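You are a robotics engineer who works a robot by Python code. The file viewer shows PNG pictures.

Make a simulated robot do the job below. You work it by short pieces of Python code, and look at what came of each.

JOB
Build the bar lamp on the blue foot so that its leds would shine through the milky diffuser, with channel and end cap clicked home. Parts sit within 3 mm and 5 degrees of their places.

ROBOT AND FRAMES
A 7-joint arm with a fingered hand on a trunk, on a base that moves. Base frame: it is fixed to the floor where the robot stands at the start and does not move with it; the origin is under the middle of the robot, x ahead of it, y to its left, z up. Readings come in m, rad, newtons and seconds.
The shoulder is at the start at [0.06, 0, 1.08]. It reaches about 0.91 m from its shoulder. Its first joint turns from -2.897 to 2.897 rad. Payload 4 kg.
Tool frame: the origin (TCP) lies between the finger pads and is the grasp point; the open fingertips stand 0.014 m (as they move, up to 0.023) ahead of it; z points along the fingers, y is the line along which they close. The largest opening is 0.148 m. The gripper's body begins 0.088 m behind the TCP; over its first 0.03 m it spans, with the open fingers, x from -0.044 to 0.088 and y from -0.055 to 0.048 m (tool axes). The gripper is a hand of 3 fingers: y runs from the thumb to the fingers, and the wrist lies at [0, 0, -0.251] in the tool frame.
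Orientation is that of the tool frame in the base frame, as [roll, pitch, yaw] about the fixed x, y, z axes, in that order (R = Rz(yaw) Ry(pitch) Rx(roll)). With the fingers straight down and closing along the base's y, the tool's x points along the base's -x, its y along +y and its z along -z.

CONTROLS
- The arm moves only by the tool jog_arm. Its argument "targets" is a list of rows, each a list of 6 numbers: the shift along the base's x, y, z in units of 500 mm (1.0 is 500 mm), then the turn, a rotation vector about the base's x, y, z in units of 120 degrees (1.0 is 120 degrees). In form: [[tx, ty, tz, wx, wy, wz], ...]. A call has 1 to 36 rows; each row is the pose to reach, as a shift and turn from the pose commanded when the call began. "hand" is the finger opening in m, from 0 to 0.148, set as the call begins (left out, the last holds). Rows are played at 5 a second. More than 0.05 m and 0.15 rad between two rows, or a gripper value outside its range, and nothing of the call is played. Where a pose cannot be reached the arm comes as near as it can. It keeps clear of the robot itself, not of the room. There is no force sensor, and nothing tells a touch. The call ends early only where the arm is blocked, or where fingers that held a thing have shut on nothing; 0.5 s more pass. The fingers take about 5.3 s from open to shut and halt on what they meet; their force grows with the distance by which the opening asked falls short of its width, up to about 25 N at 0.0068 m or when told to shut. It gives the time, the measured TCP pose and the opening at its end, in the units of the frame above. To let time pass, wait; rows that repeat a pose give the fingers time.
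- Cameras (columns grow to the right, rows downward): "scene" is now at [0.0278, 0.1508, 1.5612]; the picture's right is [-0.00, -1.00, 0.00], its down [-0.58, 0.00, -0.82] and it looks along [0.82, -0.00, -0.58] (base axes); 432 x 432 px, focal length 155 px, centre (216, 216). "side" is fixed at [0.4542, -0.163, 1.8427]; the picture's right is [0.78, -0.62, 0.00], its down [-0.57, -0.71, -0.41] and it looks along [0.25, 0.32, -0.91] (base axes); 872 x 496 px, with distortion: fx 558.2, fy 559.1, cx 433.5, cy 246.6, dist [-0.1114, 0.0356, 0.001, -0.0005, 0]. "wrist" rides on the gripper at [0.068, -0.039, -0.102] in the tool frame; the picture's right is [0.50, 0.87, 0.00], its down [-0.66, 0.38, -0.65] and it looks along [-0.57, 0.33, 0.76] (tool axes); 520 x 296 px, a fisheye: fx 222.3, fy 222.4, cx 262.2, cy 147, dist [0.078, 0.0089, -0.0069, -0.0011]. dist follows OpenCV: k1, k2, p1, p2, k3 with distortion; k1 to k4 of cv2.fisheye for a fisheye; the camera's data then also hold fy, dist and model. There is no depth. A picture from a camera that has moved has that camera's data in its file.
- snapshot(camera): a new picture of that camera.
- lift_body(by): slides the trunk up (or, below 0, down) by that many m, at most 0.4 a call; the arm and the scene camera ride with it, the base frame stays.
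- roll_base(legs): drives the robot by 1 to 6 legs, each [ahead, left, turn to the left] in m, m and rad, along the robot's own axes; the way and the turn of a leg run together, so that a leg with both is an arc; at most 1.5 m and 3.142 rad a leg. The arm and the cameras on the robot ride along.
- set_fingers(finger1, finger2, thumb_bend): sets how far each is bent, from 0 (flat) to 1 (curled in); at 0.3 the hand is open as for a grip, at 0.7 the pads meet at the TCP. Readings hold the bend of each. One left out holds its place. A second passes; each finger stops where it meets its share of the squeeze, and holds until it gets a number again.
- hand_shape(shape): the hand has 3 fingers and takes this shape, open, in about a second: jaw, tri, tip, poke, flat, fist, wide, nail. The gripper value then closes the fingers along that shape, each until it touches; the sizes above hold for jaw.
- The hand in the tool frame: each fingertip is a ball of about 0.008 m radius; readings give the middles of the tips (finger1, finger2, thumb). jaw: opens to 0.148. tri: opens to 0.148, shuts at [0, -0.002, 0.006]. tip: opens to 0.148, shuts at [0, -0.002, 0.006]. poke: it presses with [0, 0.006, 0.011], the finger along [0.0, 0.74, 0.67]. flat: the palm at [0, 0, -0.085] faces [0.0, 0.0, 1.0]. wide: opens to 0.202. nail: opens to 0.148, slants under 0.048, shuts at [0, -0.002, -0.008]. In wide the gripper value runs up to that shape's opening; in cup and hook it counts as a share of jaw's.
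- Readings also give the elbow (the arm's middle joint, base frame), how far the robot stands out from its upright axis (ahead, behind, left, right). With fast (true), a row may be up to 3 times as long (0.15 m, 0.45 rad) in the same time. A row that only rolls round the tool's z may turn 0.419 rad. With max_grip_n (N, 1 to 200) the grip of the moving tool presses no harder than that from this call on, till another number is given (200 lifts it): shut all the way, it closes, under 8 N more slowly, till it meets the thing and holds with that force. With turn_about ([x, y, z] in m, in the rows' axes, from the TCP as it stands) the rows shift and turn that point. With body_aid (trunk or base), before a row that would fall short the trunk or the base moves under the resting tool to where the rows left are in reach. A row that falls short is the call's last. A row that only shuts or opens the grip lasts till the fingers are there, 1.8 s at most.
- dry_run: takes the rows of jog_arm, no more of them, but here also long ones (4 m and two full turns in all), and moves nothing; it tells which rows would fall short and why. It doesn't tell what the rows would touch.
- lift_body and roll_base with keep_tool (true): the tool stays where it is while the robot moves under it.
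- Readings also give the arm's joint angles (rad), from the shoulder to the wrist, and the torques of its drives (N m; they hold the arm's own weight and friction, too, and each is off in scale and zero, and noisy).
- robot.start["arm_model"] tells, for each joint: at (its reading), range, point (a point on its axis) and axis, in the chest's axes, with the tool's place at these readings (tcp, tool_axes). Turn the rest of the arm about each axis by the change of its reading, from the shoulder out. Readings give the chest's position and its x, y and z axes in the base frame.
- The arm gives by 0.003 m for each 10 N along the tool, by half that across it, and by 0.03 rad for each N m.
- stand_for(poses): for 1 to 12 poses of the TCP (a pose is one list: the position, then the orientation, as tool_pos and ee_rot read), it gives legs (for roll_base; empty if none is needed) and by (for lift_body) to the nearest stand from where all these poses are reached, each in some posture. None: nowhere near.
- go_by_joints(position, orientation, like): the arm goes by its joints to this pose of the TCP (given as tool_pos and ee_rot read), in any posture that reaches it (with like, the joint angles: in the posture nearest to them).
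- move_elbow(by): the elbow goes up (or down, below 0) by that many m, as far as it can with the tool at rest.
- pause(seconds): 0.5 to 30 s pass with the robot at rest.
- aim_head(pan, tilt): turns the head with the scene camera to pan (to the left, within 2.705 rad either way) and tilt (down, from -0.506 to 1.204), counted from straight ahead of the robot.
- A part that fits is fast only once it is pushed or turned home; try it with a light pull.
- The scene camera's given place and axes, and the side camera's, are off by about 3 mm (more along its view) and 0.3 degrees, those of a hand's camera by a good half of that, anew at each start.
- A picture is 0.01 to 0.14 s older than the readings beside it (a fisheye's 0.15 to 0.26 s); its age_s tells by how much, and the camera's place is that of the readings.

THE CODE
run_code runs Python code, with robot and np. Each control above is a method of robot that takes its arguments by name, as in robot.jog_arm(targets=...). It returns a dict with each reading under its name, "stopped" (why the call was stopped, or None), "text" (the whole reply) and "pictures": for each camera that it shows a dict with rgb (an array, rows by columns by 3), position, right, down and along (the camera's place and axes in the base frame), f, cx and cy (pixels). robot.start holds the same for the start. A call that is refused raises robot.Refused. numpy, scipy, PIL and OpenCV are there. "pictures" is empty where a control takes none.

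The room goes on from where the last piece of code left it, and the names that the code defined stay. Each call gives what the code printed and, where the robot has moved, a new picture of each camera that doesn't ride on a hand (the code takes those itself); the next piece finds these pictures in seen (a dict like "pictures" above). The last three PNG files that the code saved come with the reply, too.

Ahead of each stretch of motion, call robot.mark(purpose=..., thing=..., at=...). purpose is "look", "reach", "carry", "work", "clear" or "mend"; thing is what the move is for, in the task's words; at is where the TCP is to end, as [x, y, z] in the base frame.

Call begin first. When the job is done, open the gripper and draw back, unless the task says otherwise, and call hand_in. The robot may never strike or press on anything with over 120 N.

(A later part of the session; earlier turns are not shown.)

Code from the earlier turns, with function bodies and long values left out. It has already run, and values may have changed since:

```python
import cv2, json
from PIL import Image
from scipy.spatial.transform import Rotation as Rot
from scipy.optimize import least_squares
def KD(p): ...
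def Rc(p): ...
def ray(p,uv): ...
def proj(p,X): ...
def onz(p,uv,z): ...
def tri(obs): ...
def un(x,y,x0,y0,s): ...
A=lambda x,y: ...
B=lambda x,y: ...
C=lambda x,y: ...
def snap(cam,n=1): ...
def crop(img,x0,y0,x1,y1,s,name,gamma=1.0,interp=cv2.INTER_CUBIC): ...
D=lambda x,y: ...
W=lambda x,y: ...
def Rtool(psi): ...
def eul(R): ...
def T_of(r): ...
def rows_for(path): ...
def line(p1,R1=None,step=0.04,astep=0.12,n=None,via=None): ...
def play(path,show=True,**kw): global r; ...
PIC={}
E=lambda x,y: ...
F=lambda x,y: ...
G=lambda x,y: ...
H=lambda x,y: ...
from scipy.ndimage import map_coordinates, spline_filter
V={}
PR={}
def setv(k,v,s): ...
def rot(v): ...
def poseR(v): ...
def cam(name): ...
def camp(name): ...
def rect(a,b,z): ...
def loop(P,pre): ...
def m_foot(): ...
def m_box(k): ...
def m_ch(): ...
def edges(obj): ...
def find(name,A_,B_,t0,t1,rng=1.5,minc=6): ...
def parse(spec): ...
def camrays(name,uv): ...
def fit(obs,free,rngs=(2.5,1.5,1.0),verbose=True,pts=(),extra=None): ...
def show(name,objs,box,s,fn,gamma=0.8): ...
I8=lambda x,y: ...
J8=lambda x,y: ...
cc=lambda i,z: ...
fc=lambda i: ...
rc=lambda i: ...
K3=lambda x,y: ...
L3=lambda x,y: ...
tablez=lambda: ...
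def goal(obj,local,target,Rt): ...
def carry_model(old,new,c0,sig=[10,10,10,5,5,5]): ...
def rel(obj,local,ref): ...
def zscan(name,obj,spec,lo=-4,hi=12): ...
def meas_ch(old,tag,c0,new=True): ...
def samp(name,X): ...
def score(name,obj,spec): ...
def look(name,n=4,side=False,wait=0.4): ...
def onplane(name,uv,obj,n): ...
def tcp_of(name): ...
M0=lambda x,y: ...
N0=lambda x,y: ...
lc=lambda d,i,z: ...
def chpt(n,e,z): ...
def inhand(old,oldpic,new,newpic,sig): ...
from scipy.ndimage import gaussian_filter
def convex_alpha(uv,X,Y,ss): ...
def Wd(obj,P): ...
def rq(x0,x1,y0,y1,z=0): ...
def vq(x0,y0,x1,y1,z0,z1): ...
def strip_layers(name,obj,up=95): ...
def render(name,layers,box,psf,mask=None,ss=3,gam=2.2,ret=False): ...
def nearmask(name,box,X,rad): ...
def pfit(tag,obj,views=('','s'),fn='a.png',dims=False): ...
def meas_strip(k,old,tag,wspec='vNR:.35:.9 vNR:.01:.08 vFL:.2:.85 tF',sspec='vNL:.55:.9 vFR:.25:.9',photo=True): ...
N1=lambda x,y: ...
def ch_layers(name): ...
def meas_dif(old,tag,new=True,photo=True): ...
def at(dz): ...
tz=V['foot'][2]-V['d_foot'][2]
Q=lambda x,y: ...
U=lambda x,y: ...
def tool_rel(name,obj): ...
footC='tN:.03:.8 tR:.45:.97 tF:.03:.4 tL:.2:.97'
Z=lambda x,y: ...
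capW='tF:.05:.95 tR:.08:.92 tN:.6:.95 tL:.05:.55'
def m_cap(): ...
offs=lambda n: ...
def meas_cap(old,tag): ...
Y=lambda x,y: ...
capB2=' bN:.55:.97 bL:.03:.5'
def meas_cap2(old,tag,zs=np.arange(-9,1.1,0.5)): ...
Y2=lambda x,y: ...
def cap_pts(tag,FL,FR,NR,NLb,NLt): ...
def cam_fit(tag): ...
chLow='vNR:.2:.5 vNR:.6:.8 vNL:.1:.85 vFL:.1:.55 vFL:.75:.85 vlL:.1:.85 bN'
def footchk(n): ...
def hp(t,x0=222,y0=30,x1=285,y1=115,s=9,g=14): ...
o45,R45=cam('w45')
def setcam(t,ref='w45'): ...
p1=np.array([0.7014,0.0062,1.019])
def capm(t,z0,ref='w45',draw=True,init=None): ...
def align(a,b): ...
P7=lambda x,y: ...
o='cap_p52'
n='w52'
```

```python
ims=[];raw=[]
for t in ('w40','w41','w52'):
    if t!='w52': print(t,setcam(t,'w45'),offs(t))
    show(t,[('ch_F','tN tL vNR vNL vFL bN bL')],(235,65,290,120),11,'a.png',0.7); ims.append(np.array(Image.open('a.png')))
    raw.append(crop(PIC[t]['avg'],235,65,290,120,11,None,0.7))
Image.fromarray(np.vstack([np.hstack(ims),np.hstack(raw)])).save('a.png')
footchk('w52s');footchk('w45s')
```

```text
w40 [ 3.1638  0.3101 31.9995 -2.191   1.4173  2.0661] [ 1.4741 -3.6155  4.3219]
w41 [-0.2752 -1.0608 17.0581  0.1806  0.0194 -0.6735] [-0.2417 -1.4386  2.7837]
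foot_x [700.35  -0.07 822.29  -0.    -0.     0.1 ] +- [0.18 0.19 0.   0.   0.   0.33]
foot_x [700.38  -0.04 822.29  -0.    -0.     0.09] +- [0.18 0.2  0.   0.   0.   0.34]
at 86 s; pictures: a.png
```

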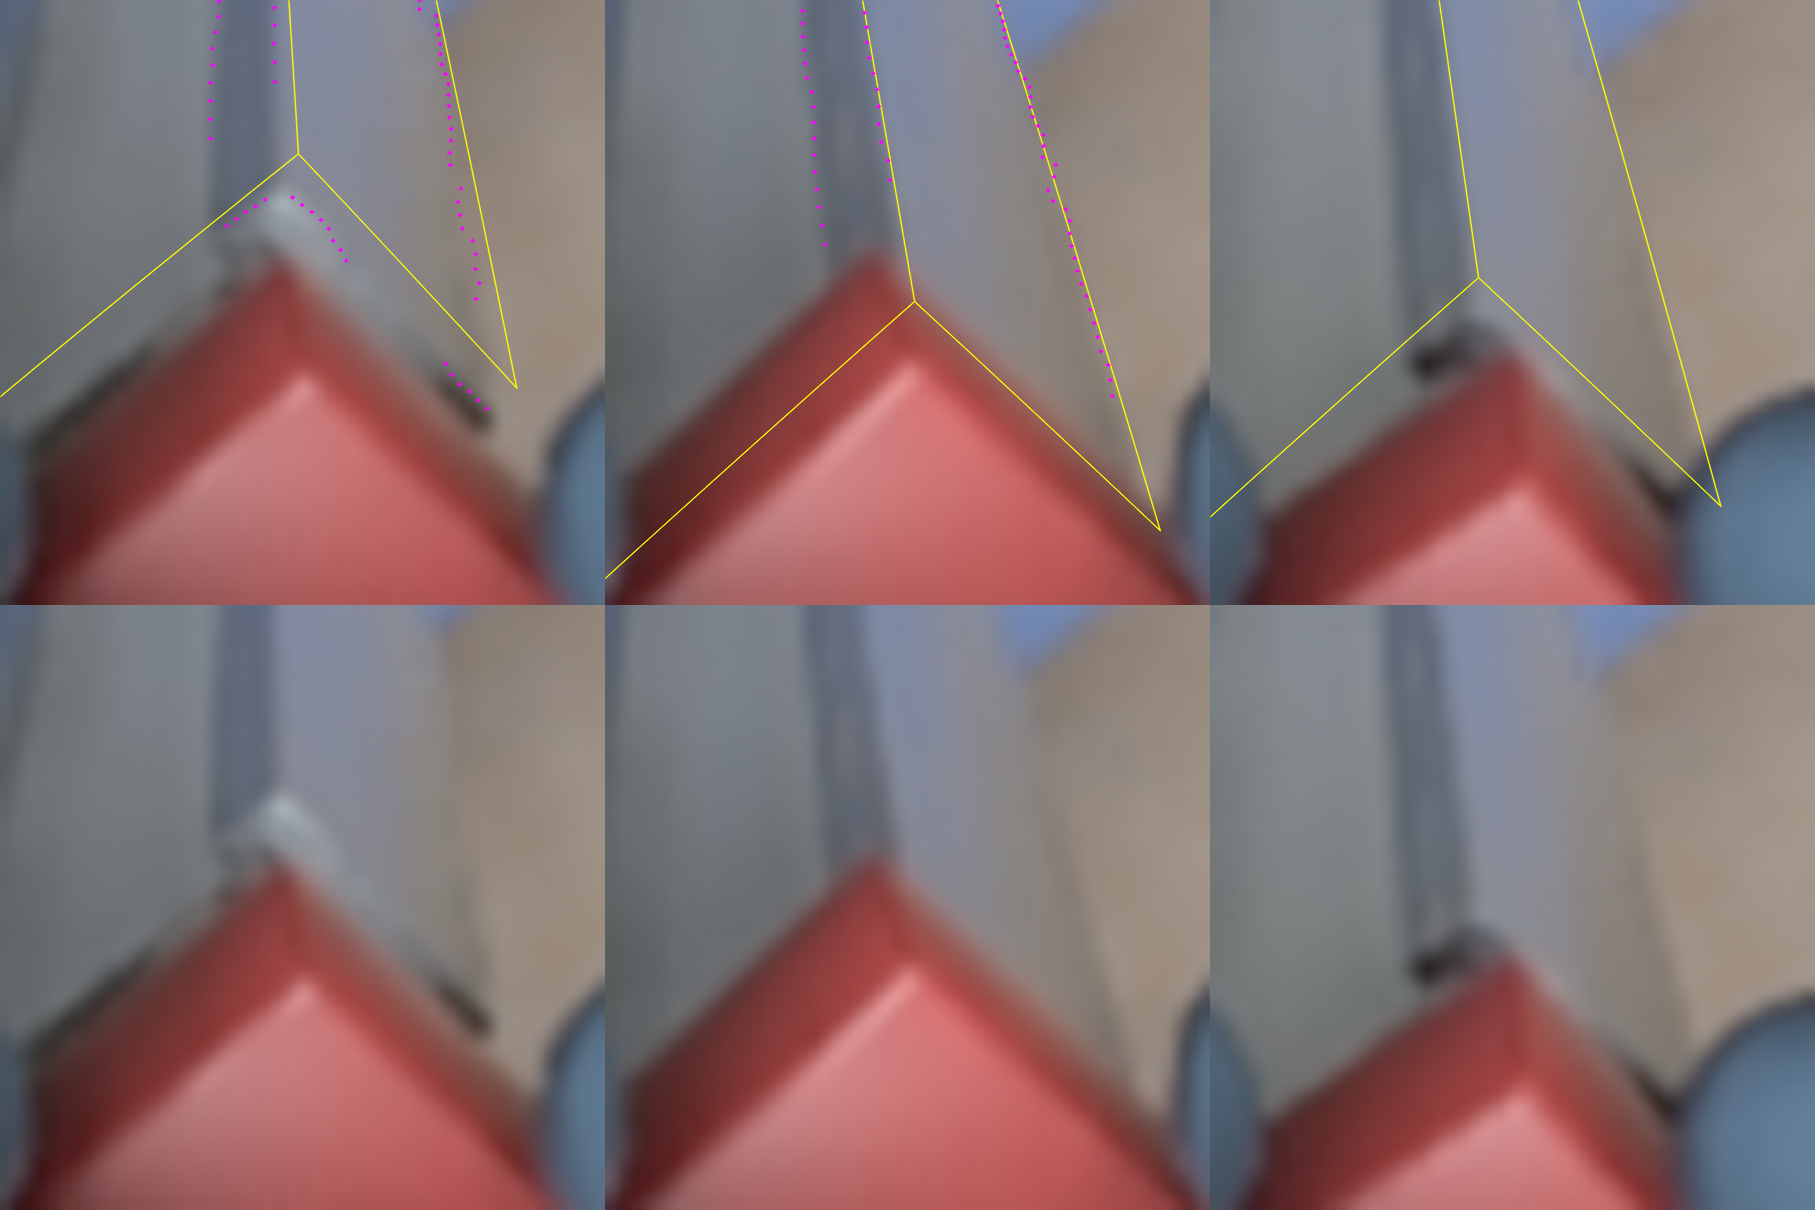

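```python
V['c_w40']=np.array([2.54,2.5,-0.83,0.26,0.35,-0.18]); print('w40',offs('w40'))
c45_old=V['c_w45'].copy()
for t in ('w41','w42','w43','w52'):
    print(t,np.round(setcam(t,'w40'),2),np.round(offs(t),2))
ims=[]
for t in ('w40','w41','w52'):
    show(t,[('ch_F','tN tL vNR vNL vFL bN bL'),('foot','')],(190,0,305,125),5,'a.png',0.7); ims.append(np.array(Image.open('a.png')))
Image.fromarray(np.hstack(ims)).save('b.png')
ims=[]
for t in ('w40','w52'):
    show(t,[('ch_F','tN tL vNR vNL vFL bN bL')],(235,65,290,120),11,'a.png',0.7); ims.append(np.array(Image.open('a.png')))
Image.fromarray(np.hstack(ims)).save('a.png')
print(footC,'|',chLow,tz)
```

```text
w40 [0.4557 0.127  2.8304]
w41 [ -3.46  -3.76 -15.28   2.63  -1.46  -2.57] [-1.28 -0.08  0.94]
w42 [ -0.13  -2.63 -18.1    2.67  -1.38  -2.53] [-0.95 -0.75  1.12]
w43 [ -0.73  -2.02 -24.47   2.54  -1.39  -1.98] [-0.38  0.39 -0.04]
w52 [ -2.41  -2.21 -12.11   2.62  -1.4   -2.12] [-0.69  0.64 -0.4 ]
tN:.03:.8 tR:.45:.97 tF:.03:.4 tL:.2:.97 | vNR:.2:.5 vNR:.6:.8 vNL:.1:.85 vFL:.1:.55 vFL:.75:.85 vlL:.1:.85 bN 797.8682678672877
at 86 s; pictures: b.png, a.png
```

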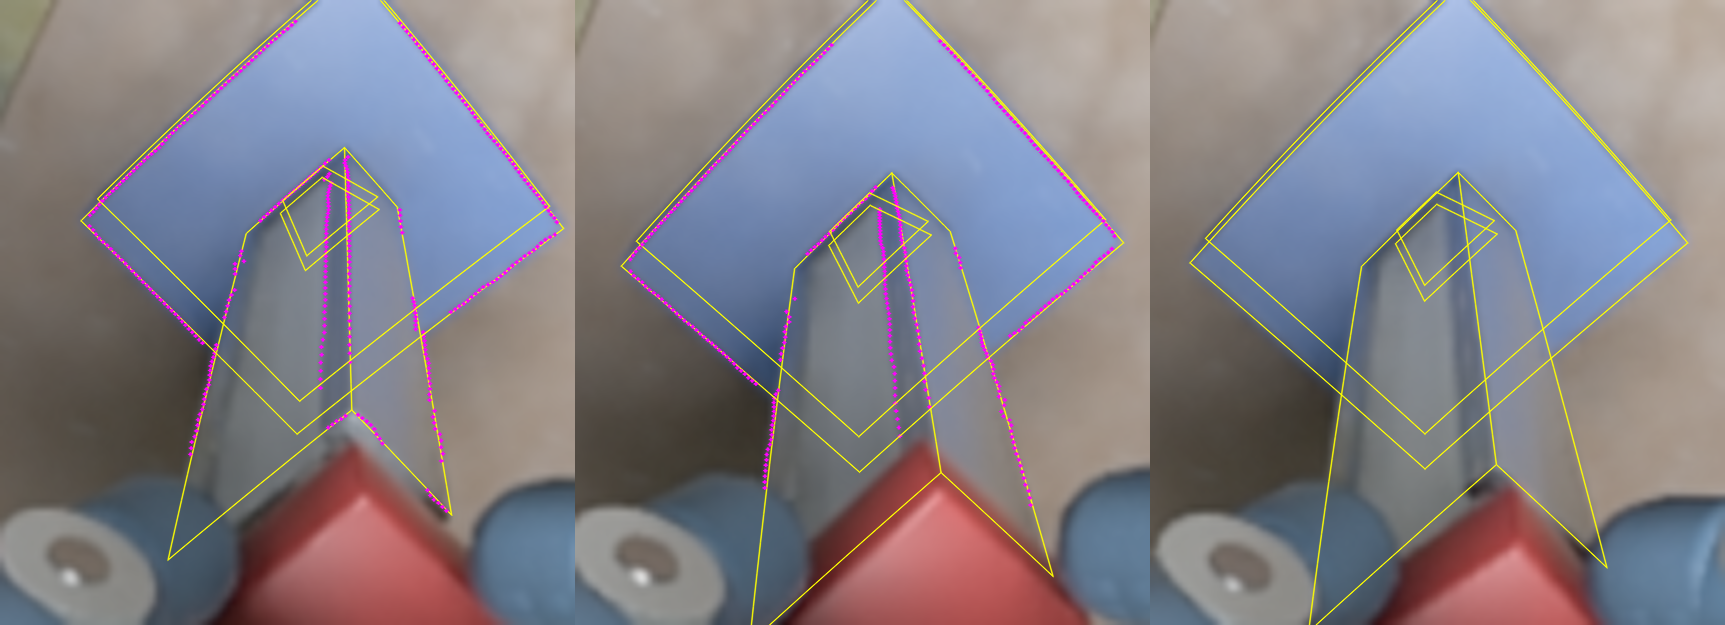

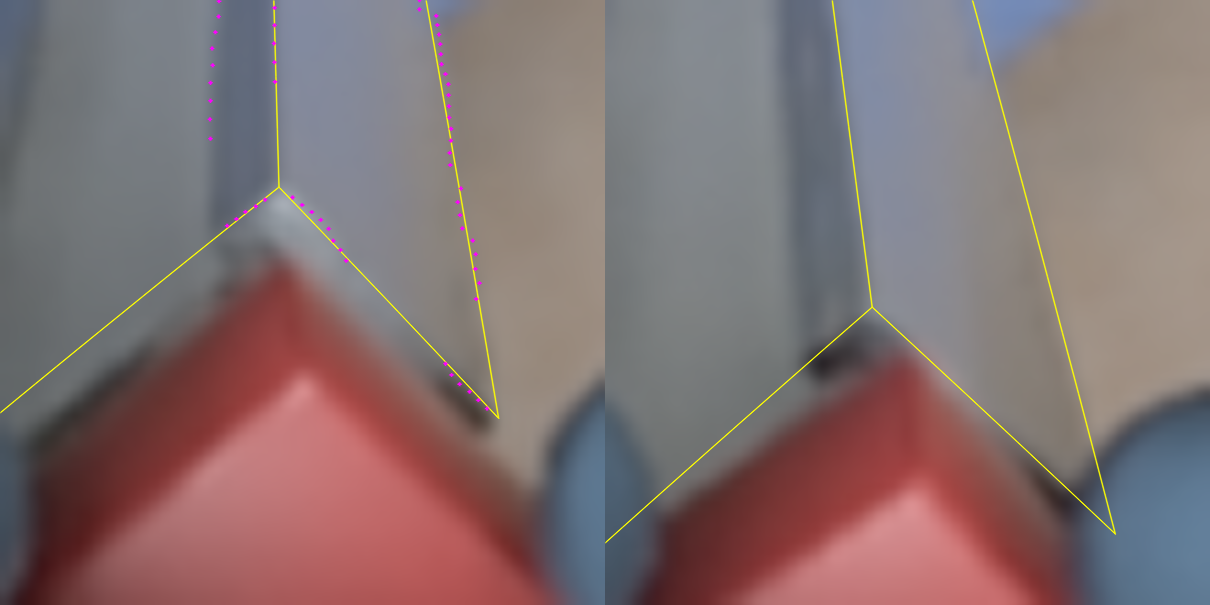

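```python
V['c_w45']=c45_old
for t in ('w41','w42','w43','w52'): setcam(t,'w45')
setv('cap_g',[699.8,-1.85,1020.9,2.0,-1.1,-5.0],1)
p1,R1=goal('cap_g',[0,0,0],[700.7,0.2,1010.5],np.eye(3))
print(p1,R1)
robot.mark(purpose='carry',thing='end cap',at=p1.tolist())
play(line(p1,R1,n=3))
look('w53',8,side=True,wait=0.4)
setv('cap_i',[700.7,0.2,1010.5,0.4,1,0],1)
capm('w53',1010.5,init='cap_i'); print(offs('w53'))
Image.fromarray(np.hstack([crop(PIC[t+'s']['avg'],482,302,508,324,18,None,0.6) for t in ('w43','w45','w47','w53')])).save('b.png')
```

```text
[0.7016 0.0083 1.0083] [[-0.3834  0.9234  0.0184]
 [ 0.9235  0.3833  0.0131]
 [ 0.0051  0.0221 -0.9997]]
t 87.1 stopped None cmd [0.7016 0.0083 1.0083] err mm [0.3 0.3 1.3] deg [-0.04  0.08 -0.08] gap 0.0327 
 q [0.157, 0.168, -0.216, 1.988, 0.063, 0.981, -0.803] tau [-0.24, -9.67, -0.18, -5.5, -0.1, 0.08, 0.13] 
 tips [[0.018, 0.0094, 0.0046], [-0.0215, 0.0123, 0.0057], [-0.0003, -0.0219, 0.0047]] bend [0.64, 0.61, 0.61] trunk [-0.515, 0.075]
w53 cam [-0.35  0.43 11.03 -1.45  1.06  3.8 ] c [ 0.   4.4 -1.9] 
 sil [ 701.6    0.2 1011.4    0.3   -1.    -0.2] all [ 702.2    0.6 1011.4   -1.9    2.3   -0.9] rim (array([ 1.23, -0.21,  5.66]), array([-1.8 ,  2.13, -1.41])) in hand 0.72
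[ 1.4931 -0.919   3.5566]
at 87 s; pictures: scene, side, a.png, b.png
```

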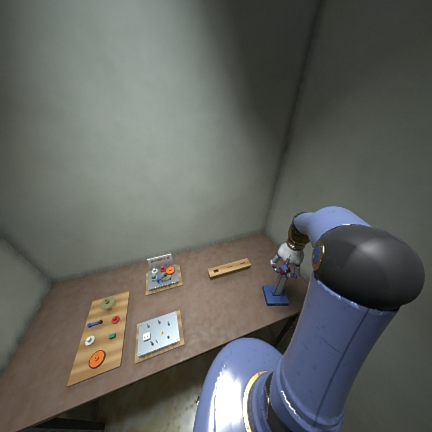

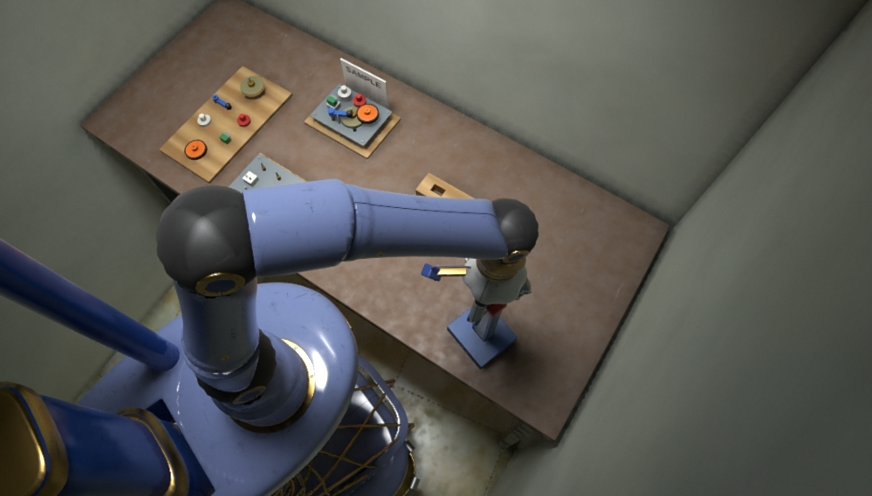

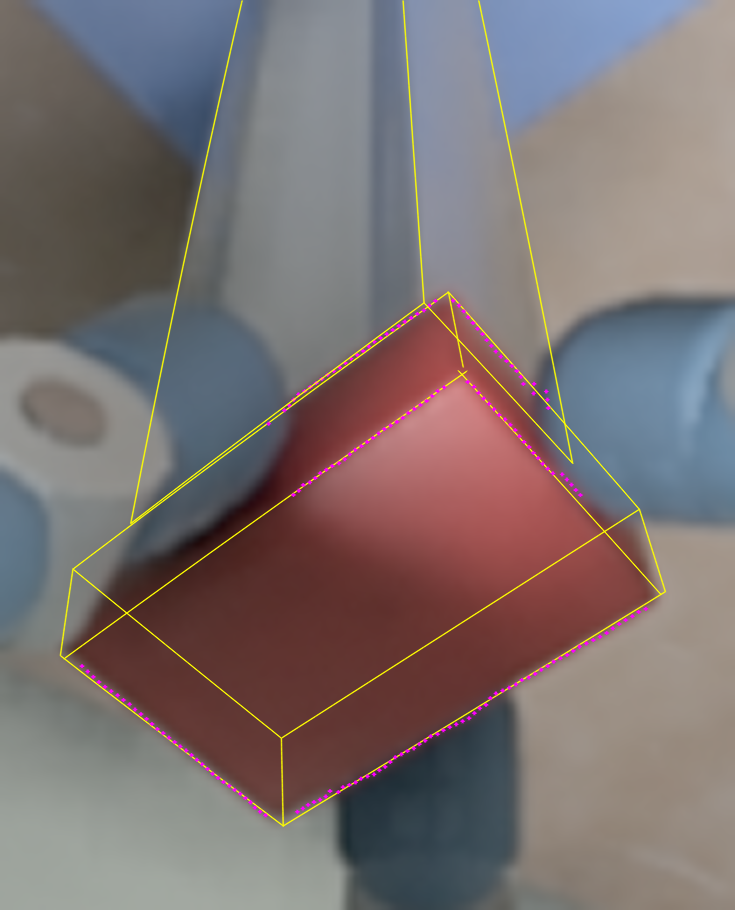

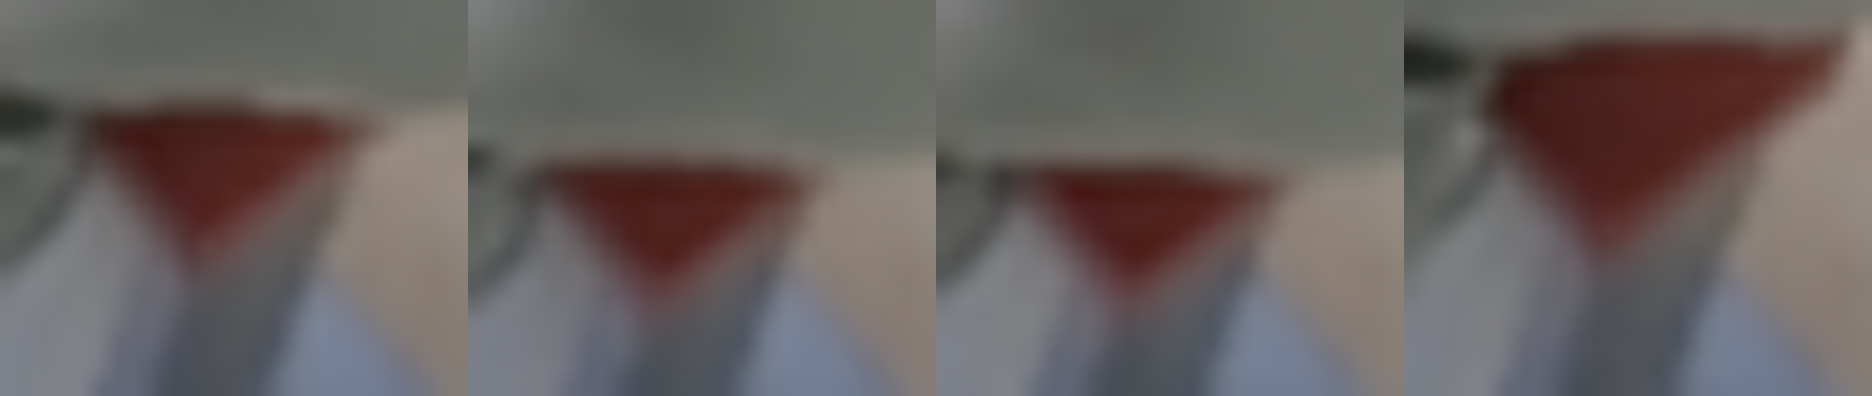

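```python
look('w53b',12,side=True,wait=0.1)
capm('w53b',1011.4,init='cap_tw53')
from scipy.special import erf
def side_edges(t):
    v=V['cap_t'+t]; p=camp(t+'s'); I=PIC[t+'s']['avg']; G=(0.299*I[...,0]+0.587*I[...,1]+0.114*I[...,2]); z=v[2]-1.8; out=[]
    # N bottom edge: scan x ; R top edge: scan y
    s=np.linspace(-4.5,4.5,46)
    for kind,ts in (('N',(-16,-14,-12,-10)),('R',(-9,-6,-3,0,3))):
        row=[]
        for u in ts:
            X=np.c_[700.46-14.52+s,np.full_like(s,0.42+u),np.full_like(s,z-12)] if kind=='N' else np.c_[np.full_like(s,700.46+u),0.42-21.67+s,np.full_like(s,z-6)]
            q=proj(p,X); g=map_coordinates(G,[q[:,1],q[:,0]],order=3)
            f=least_squares(lambda a:a[0]+a[1]*erf((s-a[2])/a[3])-g,[g.mean(),-20,0.1,2]); row.append(f.x[2])
        out.append(np.round(row,2))
    return out
for t in ('w43','w44','w45','w46','w47','w48','w50','w51b','w53','w53b'):
    if t+'s' in PIC: print(t,side_edges(t),np.round(V['cap_t'+t],1))
for t in ('w43','w45','w47','w48','w53b'):
    setv('ch_x',V['ch_F'],[3,3,.001,.001,.001,.001]); fit([(t,'ch_x','vNR:.2:.5 vNL:.1:.5 vFL:.1:.5 vlL:.1:.5')],['ch_x'],rngs=(1.5,1),verbose=2)
```

```text
w53b cam [-0.4   0.42 11.05 -1.46  1.06  3.8 ] c [-0.   4.4 -1.9] 
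 sil [ 701.6    0.2 1011.5    0.2   -0.9   -0.2] all [ 702.1    0.7 1011.5   -1.7    2.3   -0.9] rim (array([ 1.09, -0.12,  5.82]), array([-1.61,  2.15, -1.42])) in hand 0.88
w43 [array([2.68, 1.49, 1.81, 1.77]), array([   2.4 ,    2.24, -281.12, -108.93,    0.34])] [ 701.8    1.  1007.6    0.4    2.4    0.2]
w44 [array([1.97, 1.41, 1.46, 1.25]), array([   3.69,    2.04, -128.13,   -6.08,   -0.8 ])] [ 701.     0.5 1002.1   -6.4    1.6    0.5]
w45 [array([1.23, 0.79, 0.84, 1.1 ]), array([  1.2 ,   1.25, -97.24,  -1.81,  -1.01])] [700.6   0.1 999.6   0.2   1.3   0.2]
w47 [array([1.78, 1.19, 1.26, 1.24]), array([ 1.14,  1.05,  0.82, -1.56, -1.16])] [701.   -0.2 999.    0.3   1.2  -0.1]
w50 [array([2.43, 1.74, 1.67, 1.17]), array([ 1.3 ,  1.2 ,  0.21, -2.02, -0.41])] [700.9  -0.2 998.8   0.8   1.   -0.5]
w51b [array([1.54, 1.41, 1.3 , 1.26]), array([  0.83,   0.83, -91.09,  -2.85,  -0.48])] [ 700.5   -0.6 1002.3    3.2    0.4   -0.5]
w53 [array([1.68, 1.33, 1.21, 1.25]), array([  1.85,   1.73,  89.8 , -86.4 ,   0.31])] [ 702.2    0.6 1011.4   -1.9    2.3   -0.9]
w53b [array([1.58, 1.24, 1.17, 1.24]), array([  1.84,   1.67,  93.11, -83.87,   0.26])] [ 702.1    0.7 1011.5   -1.7    2.3   -0.9]
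ch_x [700.18   0.59 993.72  -0.12   0.2    0.54] +- [0.22 0.18 0.   0.   0.   0.  ]

  w43 ch_x: vNR -0.11/0.21  vNL -0.00/0.17  vFL -0.10/0.33  vlL +0.17/0.14  
ch_x [700.13   0.71 993.72  -0.12   0.2    0.54] +- [0.23 0.18 0.   0.   0.   0.  ]

  w45 ch_x: vNR -0.16/0.25  vNL +0.01/0.12  vFL -0.18/0.35  vlL +0.29/0.16  
ch_x [700.47   0.55 993.72  -0.12   0.2    0.54] +- [0.2  0.16 0.   0.   0.   0.  ]

  w47 ch_x: vNR -0.01/0.12  vNL -0.14/0.14  vFL -0.01/0.38  vlL +0.20/0.16  
ch_x [700.43   0.61 993.72  -0.12   0.2    0.54] +- [0.22 0.18 0.   0.   0.   0.  ]

  w48 ch_x: vNR -0.09/0.21  vNL -0.15/0.16  vFL -0.11/0.40  vlL +0.19/0.15  
ch_x [700.12   0.55 993.72  -0.12   0.2    0.54] +- [0.23 0.19 0.   0.   0.   0.  ]

  w53b ch_x: vNR -0.09/0.14  vNL -0.07/0.15  vFL -0.28/0.45  vlL +0.23/0.09
at 87 s; pictures: a.png
```

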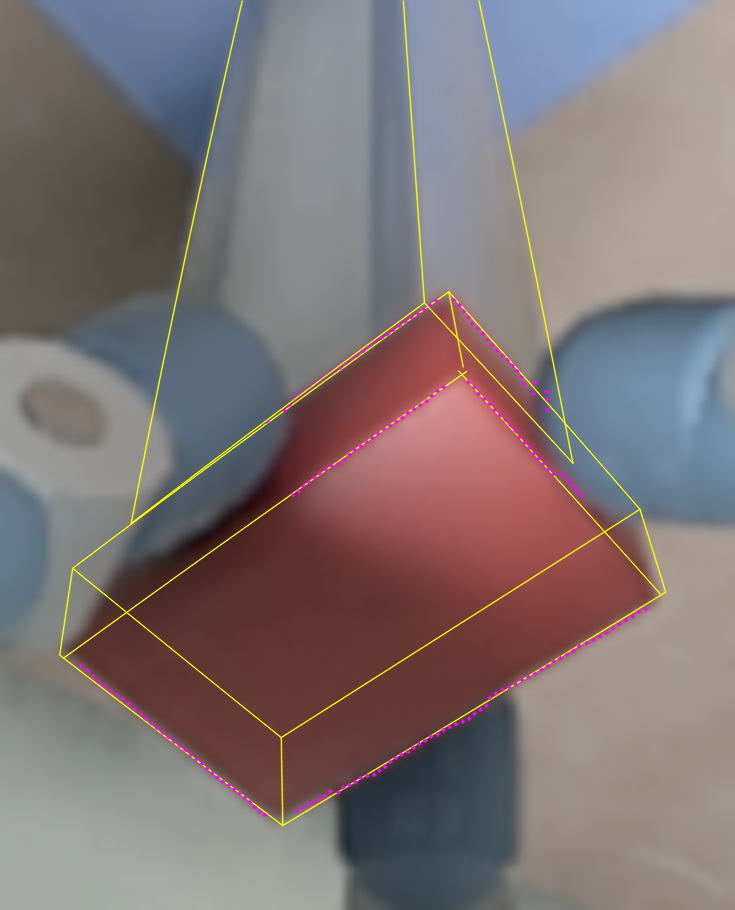

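```python
setv('cap_g',[701.5,0.5,1011.45,-1.5,1.1,-0.7],1)
rim=poseR(V['cap_g'])@np.array([0,0,-12.])+V['cap_g'][:3]
p1,R1=goal('cap_g',[0,0,-12],rim+[-0.7,-0.1,-7.5],np.eye(3))
print(p1)
robot.mark(purpose='carry',thing='end cap',at=p1.tolist())
play([(p1+[0,0,0.006],R1),(p1+[0,0,0.004],R1),(p1+[0,0,0.002],R1),(p1,R1)])
look('w54',8,side=True,wait=0.4)
setv('cap_i',[700.7,0.2,1004,0.4,1,0],1)
capm('w54',1004,init='cap_i'); print(offs('w54'),side_edges('w54'))
```

```text
[0.7006 0.008  1.001 ]
t 88.4 stopped None cmd [0.7006 0.008  1.001 ] err mm [-0.6 -0.8  0.1] deg [-0.13  0.02  0.01] gap 0.0336 
 q [0.18, 0.169, -0.216, 2.012, 0.106, 0.948, -0.866] tau [-0.03, -8.96, 0.04, -5.41, 0.25, 0.17, 0.04] 
 tips [[0.0183, 0.0096, 0.0042], [-0.0216, 0.012, 0.0051], [-0.0003, -0.0219, 0.0047]] bend [0.64, 0.61, 0.61] trunk [-0.515, 0.075]
w54 cam [-5.31 -2.07  0.04 -0.9  -0.18  5.6 ] c [-0.3  0.2  0.9] 
 sil [ 700.7    0.6 1001.4   -1.    -2.3    0.9] all [ 701.7    0.9 1000.8   -4.4    0.8   -0.4] rim (array([ 1.07, -0.4 , -4.86]), array([-4.24,  0.65, -0.98])) in hand 1.19
[ 0.0195  0.4165 -0.0758] [array([1.75, 1.5 , 1.61, 1.52]), array([   3.21,    2.1 , -177.97,  -75.33,    0.27])]
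at 88 s; pictures: scene, side, a.png
```

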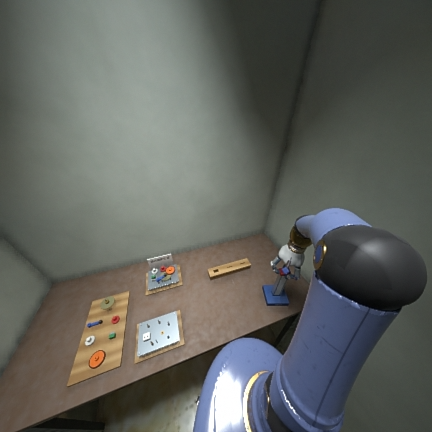

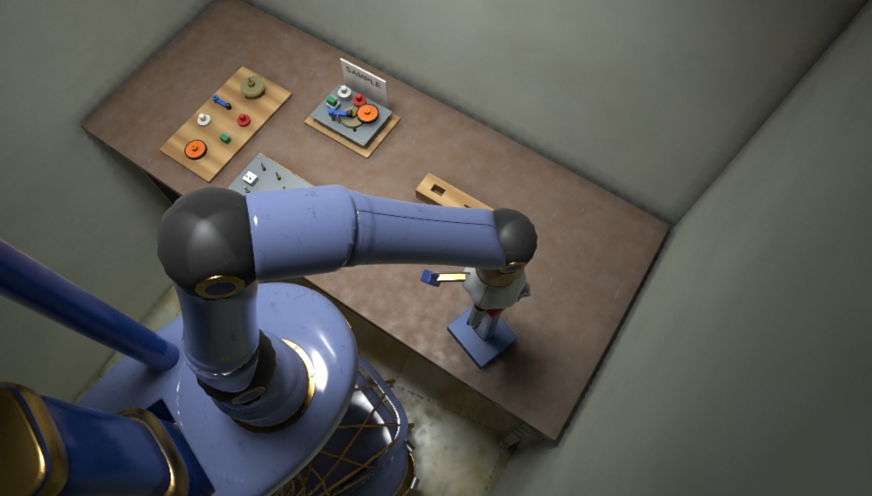

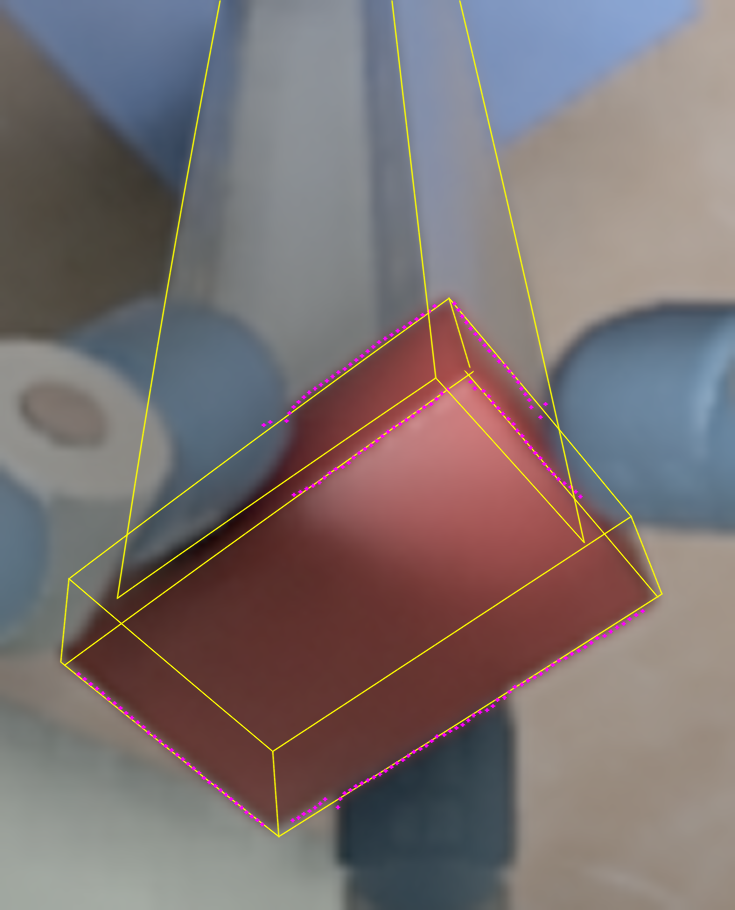

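```python
def footcam(t):
    keep=V['c_'+t].copy(); pr=PR['c_'+t]; z0=offs(t)
    PR['c_'+t]=(keep.copy(),np.array([6,6,6,.1,.1,.1]))
    fit([(t,'foot',footC)],['c_'+t],rngs=(1.5,1),verbose=0); z1=offs(t)
    V['c_'+t]=keep; PR['c_'+t]=pr
    return np.round(z0,1),np.round(z1,1)
for t in ('w41','w42','w43','w44','w45','w46','w47','w48','w50','w51b','w52','w53b','w54'):
    rr=PIC[t]['r']; print(t,*footcam(t),'read',np.round((np.array(rr['tool_pos'])-PIC[t]['cmd']['p'])*1e3,1),rr['chest position'],rr['joint torques'][1],PIC[t]['f'])
print(align('w53b','w54'),align('w52','w53b'))
print(robot.start['arm_model'])
```

```text
w41 [-0.2 -1.4  2.8] [-0.4 -1.5  3.6] read [-0.5  0.1  0.8] [0.2804, 0.138, 1.0809] -9.75 222.3
w42 [ 0.6 -2.   3.3] [ 0.4 -2.   3.7] read [-0.7 -0.4 -0.2] [0.2804, 0.138, 1.0809] -9.46 222.3
w43 [ 0.7 -0.9  1.6] [ 0.6 -0.9  2. ] read [-0.3 -0.1  0.9] [0.2803, 0.1379, 1.0809] -9.49 222.3
w44 [-0.7 -0.9  0.6] [-0.8 -0.9  1.3] read [-0.8 -0.4  0.2] [0.2805, 0.138, 1.0809] -9.6 222.3
w45 [-0.5 -0.9  2.3] [-0.7 -0.8  2.9] read [-1.2 -0.1  2. ] [0.2804, 0.138, 1.0809] -8.75 222.3
w46 [-0.5 -0.5  0.8] [-0.9 -0.4  1.8] read [-0.2 -0.4  0.5] [0.2803, 0.1382, 1.0809] -8.87 222.3
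w47 [-0.5 -0.4  4.4] [-0.9 -0.2  5.5] read [-1.9  0.2  5. ] [0.2793, 0.1393, 1.0799] -6.36 222.3
w48 [-0.4 -0.   5. ] [-0.8  0.1  6.1] read [-0.3  0.1  4.6] [0.2794, 0.1392, 1.0798] -4.18 222.3
w50 [ 0.4 -0.4 -3.2] [-0.1 -0.2 -2.2] read [-0.9  1.  -0.1] [0.2795, 0.1389, 1.0794] -10.32 222.3
w51b [ 0.3 -0.5 -3. ] [-0.1 -0.3 -1.8] read [-0.8  1.  -2.2] [0.2798, 0.1388, 1.0794] -11.09 222.3
w52 [ 0.6 -1.2  1.5] [ 0.5 -1.2  1.6] read [-1.  -0.3  0.1] [0.2795, 0.1386, 1.0794] -9.22 222.3
w53b [ 1.4 -0.9  3.6] [ 1.3 -0.8  3.7] read [0.3 0.3 1.3] [0.2795, 0.1388, 1.0794] -9.67 222.3
w54 [ 0.   0.4 -0.1] [-0.1  0.5  0.7] read [-0.6 -0.8  0.1] [0.2794, 0.1386, 1.0794] -8.96 222.3
(array([ -4.6562,  -2.53  , -10.5707,   0.615 ,  -1.1422,   1.8022]), 15528, np.float64(0.005040557549556378), np.float32(0.018707093)) (array([-1.3475,  0.3495, -9.1913, -1.6443,  0.9815,  3.9778]), 13966, np.float64(0.004547650907297617), np.float32(0.02314008))
{'at': [0.14573, -0.24906, -0.29932, 2.19301, -0.07854, 1.18822, -1.97763], 'range': [[-2.86234, 2.86234], [-1.46608, 2.05949], [-2.56563, 2.56563], [0.03491, 2.56563], [-2.86234, 2.86234], [-2.00713, 2.00713], [-3.00197, 3.00197]], 'point': [[0.06, 0.0, -0.1617], [0.06, 0.0, 0.0002], [0.0354, 0.0036, 0.0981], [0.0098, -0.0036, 0.335], [0.1093, -0.0496, 0.3301], [0.2967, -0.1303, 0.248], [0.2967, -0.1303, 0.178]], 'axis': [[0.0, 0.0, -1.0], [0.1452, 0.9894, 0.0], [-0.2439, 0.0358, 0.9691], [0.4215, 0.9039, 0.0727], [0.8519, -0.3672, -0.3734], [0.3958, 0.9183, 0.0], [0.0, 0.0, -1.0]], 'slides': [False, False, False, False, False, False, False], 'tcp': [0.2967, -0.1303, -0.0027], 'tool_axes': [[-1.0, 0.0, 0.0], [0.0, 1.0, 0.0], [0.0, 0.0, -1.0]]}
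at 88 s; pictures: none, as the robot has not moved
```

```python
p1=np.array([0.7004,0.0078,0.9925])
robot.mark(purpose='work',thing='end cap',at=[0.7004,0.0078,0.986])
play(line(p1,n=5),hand=0.026,max_grip_n=25)
look('w55',8,side=True,wait=0.3)
setv('cap_i',[700.8,0.1,999,0.2,1,0],1)
capm('w55',999,init='cap_i'); print(footcam('w55'),side_edges('w55'),tool_rel('w55','cap_tw55'))
```

```text
t 89.8 stopped None cmd [0.7004 0.0078 0.9925] err mm [-0.9  0.8  2.7] deg [-0.16 -0.05  0.12] gap 0.0342 
 q [0.18, 0.176, -0.216, 2.021, 0.11, 0.932, -0.869] tau [0.13, -6.3, -0.32, -3.14, -0.22, -0.01, 0.13] 
 tips [[0.0149, 0.0073, 0.0031], [-0.02, 0.0121, 0.004], [0.0001, -0.0213, 0.0038]] bend [0.66, 0.62, 0.61] trunk [-0.515, 0.075]
w55 cam [-5.65 -1.51 -5.16 -0.97 -0.3   5.66] c [-0.  -0.8  1. ] 
 sil [700.7  -0.1 998.2   0.7  -2.4   0.4] all [701.2   0.2 998.1  -0.9  -0.4   0.1] rim (array([ 0.86, -0.36, -7.62]), array([-0.76, -0.57, -0.48])) in hand 3.66
(array([-0.1,  1.1,  3.2]), array([-0.4,  1.3,  4.2])) [array([2.42, 1.49, 1.53, 1.31]), array([ 1.44,  1.14,  0.3 , -1.49, -0.04])] [[ -0.   25.4  -4.4]
 [ 18.2  -4.7  -6.4]
 [-20.4   0.7  -7.1]]
at 90 s; pictures: scene, side, a.png
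```

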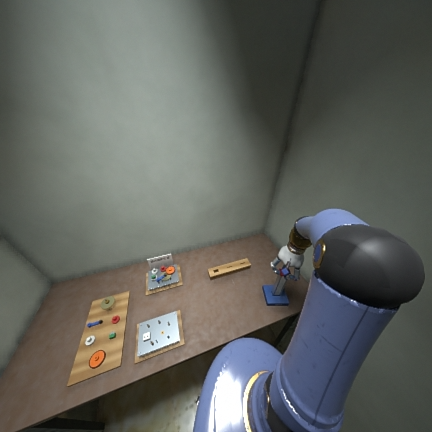

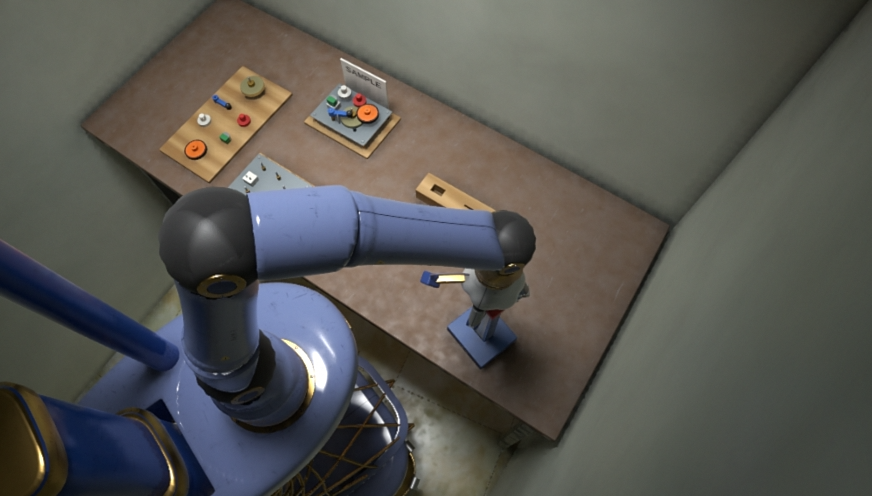

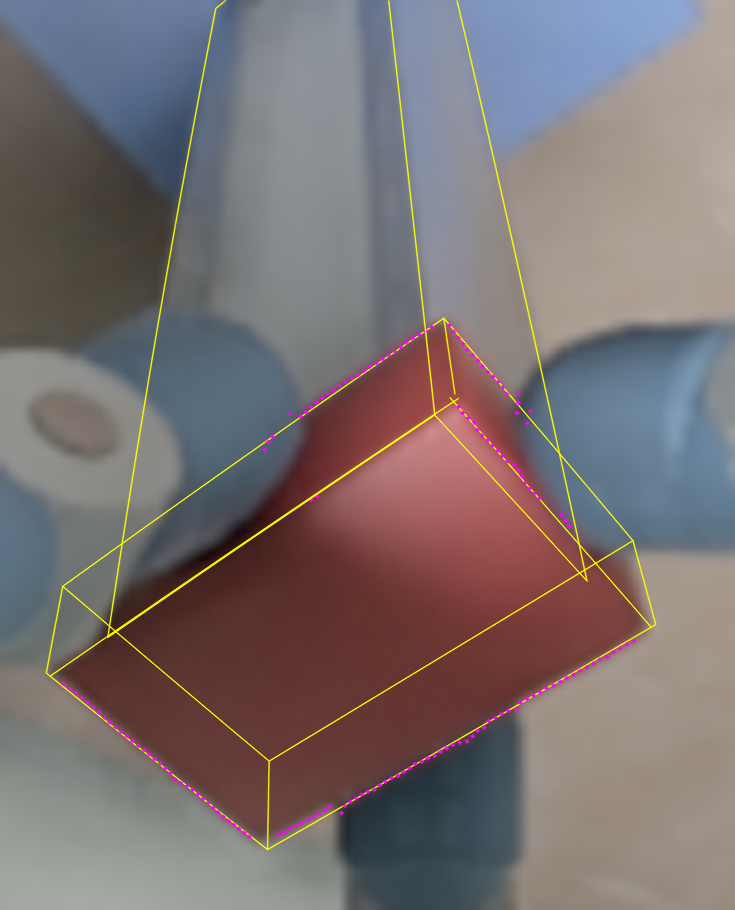

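```python
p1=np.array([0.7004,0.0078,0.9853])
robot.mark(purpose='work',thing='end cap',at=p1.tolist())
play(line(p1,n=3))
look('w56',8,side=True,wait=0.3)
capm('w56',997.5,ref='w55',init='cap_tw55'); print(footcam('w56'),side_edges('w56'),tool_rel('w56','cap_tw56')); footchk('w56s')
```

```text
t 90.7 stopped None cmd [0.7004 0.0078 0.9853] err mm [-0.3  0.7  9. ] deg [-0.14 -0.23  0.  ] gap 0.0345 
 q [0.182, 0.18, -0.216, 2.026, 0.112, 0.922, -0.871] tau [1.13, -2.13, -1.09, 0.08, -0.8, -0.33, 0.11] 
 tips [[0.0157, 0.0082, 0.0017], [-0.0195, 0.0125, 0.0043], [0.0001, -0.0202, 0.0046]] bend [0.66, 0.62, 0.61] trunk [-0.515, 0.075]
w56 cam [-0.3   0.2  -2.17 -0.08 -0.05 -0.01] c [ 2.3 -0.3  1.5] 
 sil [700.8   0.2 997.4   0.8  -2.1   0.3] all [701.1   0.7 997.9  -0.4   1.2  -0. ] rim (array([ 0.4 ,  0.18, -7.84]), array([-0.27,  0.99, -0.58])) in hand 5.61
(array([-0.4,  1.3,  8.3]), array([-0.7,  1.5,  8.9])) [array([1.83, 1.12, 0.95, 0.86]), array([ 1.35,  1.2 ,  1.93, -1.8 , -0.24])] [[  0.4  26.2  -5.1]
 [ 18.4  -4.3  -8.1]
 [-19.3   0.8 -10.3]]
foot_x [700.38   0.01 822.29  -0.    -0.     0.11] +- [0.17 0.19 0.   0.   0.   0.33]
at 91 s; pictures: scene, side, a.png
```

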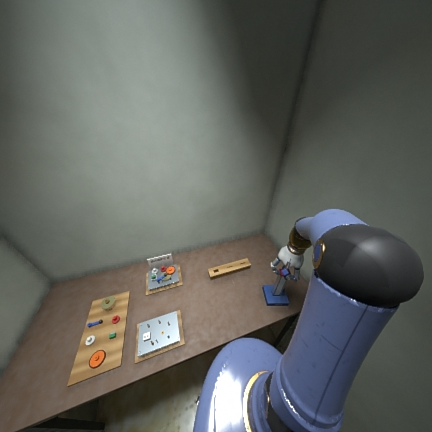

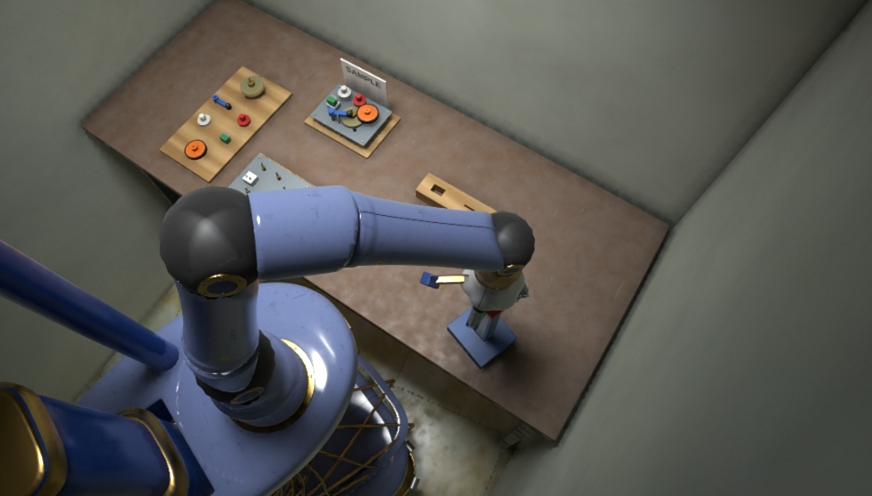

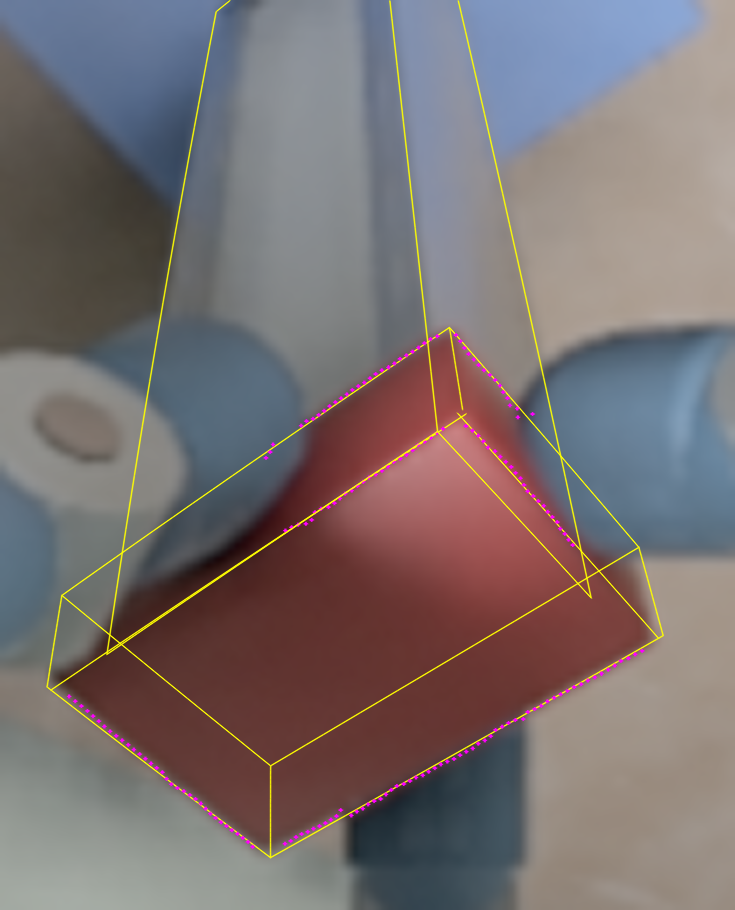

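```python
p1=np.array([0.7004,0.0078,0.9945])
robot.mark(purpose='work',thing='end cap',at=[0.7004,0.0078,0.9975])
play(line(p1,n=3))
look('w57',4,side=True,wait=0.25)
p1=np.array([0.7004,0.0078,0.9975])
play(line(p1,n=3),max_grip_n=3)
look('w58',8,side=True,wait=0.3)
for t in ('w57','w58'):
    capm(t,997.8,ref='w55',init='cap_tw55'); print(footcam(t),side_edges(t),tool_rel(t,'cap_t'+t))
```

```text
t 91.5 stopped None cmd [0.7004 0.0078 0.9945] err mm [-1.6  1.3  1.9] deg [ 0.08 -0.01  0.06] gap 0.0341 
 q [0.182, 0.176, -0.215, 2.023, 0.11, 0.934, -0.867] tau [0.82, -9.02, -0.85, -5.52, -0.5, -0.13, 0.09] 
 tips [[0.0157, 0.0082, 0.0017], [-0.0193, 0.0138, 0.0039], [0.0001, -0.0202, 0.0046]] bend [0.67, 0.62, 0.62] trunk [-0.515, 0.075]
t 92.6 stopped None cmd [0.7004 0.0078 0.9975] err mm [-1.   0.6 -0.9] deg [ 0.08 -0.01  0.06] gap 0.0341 
 q [0.182, 0.175, -0.215, 2.016, 0.11, 0.939, -0.867] tau [0.05, -9.6, -0.12, -5.97, 0.02, -0.2, 0.08] 
 tips [[0.0179, 0.01, 0.0036], [-0.0213, 0.0141, 0.0055], [0.0005, -0.0231, 0.0052]] bend [0.64, 0.61, 0.61] trunk [-0.515, 0.075]
w57 cam [-0.07  0.25 -1.55  0.    0.17 -0.05] c [ 0.8 -1.4  1.6] 
 sil [700.6   0.1 997.6   1.4  -1.8   0.1] all [701.    0.3 997.6   0.2   0.7  -0.5] rim (array([ 0.46, -0.06, -8.14]), array([ 0.33,  0.53, -1.01])) in hand 4.69
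(array([-0.2,  1.4, -0.3]), array([-0.5,  1.6,  0.6])) [array([1.21, 1.19, 1.09, 0.84]), array([ 1.43,  1.29,  1.2 , -1.67,  0.01])] [[  0.4  26.6  -4.4]
 [ 19.7  -3.1  -6.8]
 [-19.1   1.   -9.2]]
w58 cam [ 0.63 -0.49  1.34  0.13  0.22 -0.05] c [0.6 0.9 0.8] 
 sil [700.6  -0.  997.6   1.8  -1.9   0.4] all [700.9   0.5 997.9   0.2   1.   -0.4] rim (array([ 0.3 ,  0.18, -7.84]), array([ 0.32,  0.84, -0.93])) in hand 2.09
(array([ 0.5,  0.6, -0.4]), array([0.2, 0.9, 0.5])) [array([1.86, 1.16, 1.31, 1.43]), array([ 1.53,  1.35,  0.22, -1.72,  0.03])] [[  2.1  28.4  -3.6]
 [ 21.7  -5.8  -5.7]
 [-21.1  -0.7  -7.5]]
at 93 s; pictures: scene, side, a.png
```

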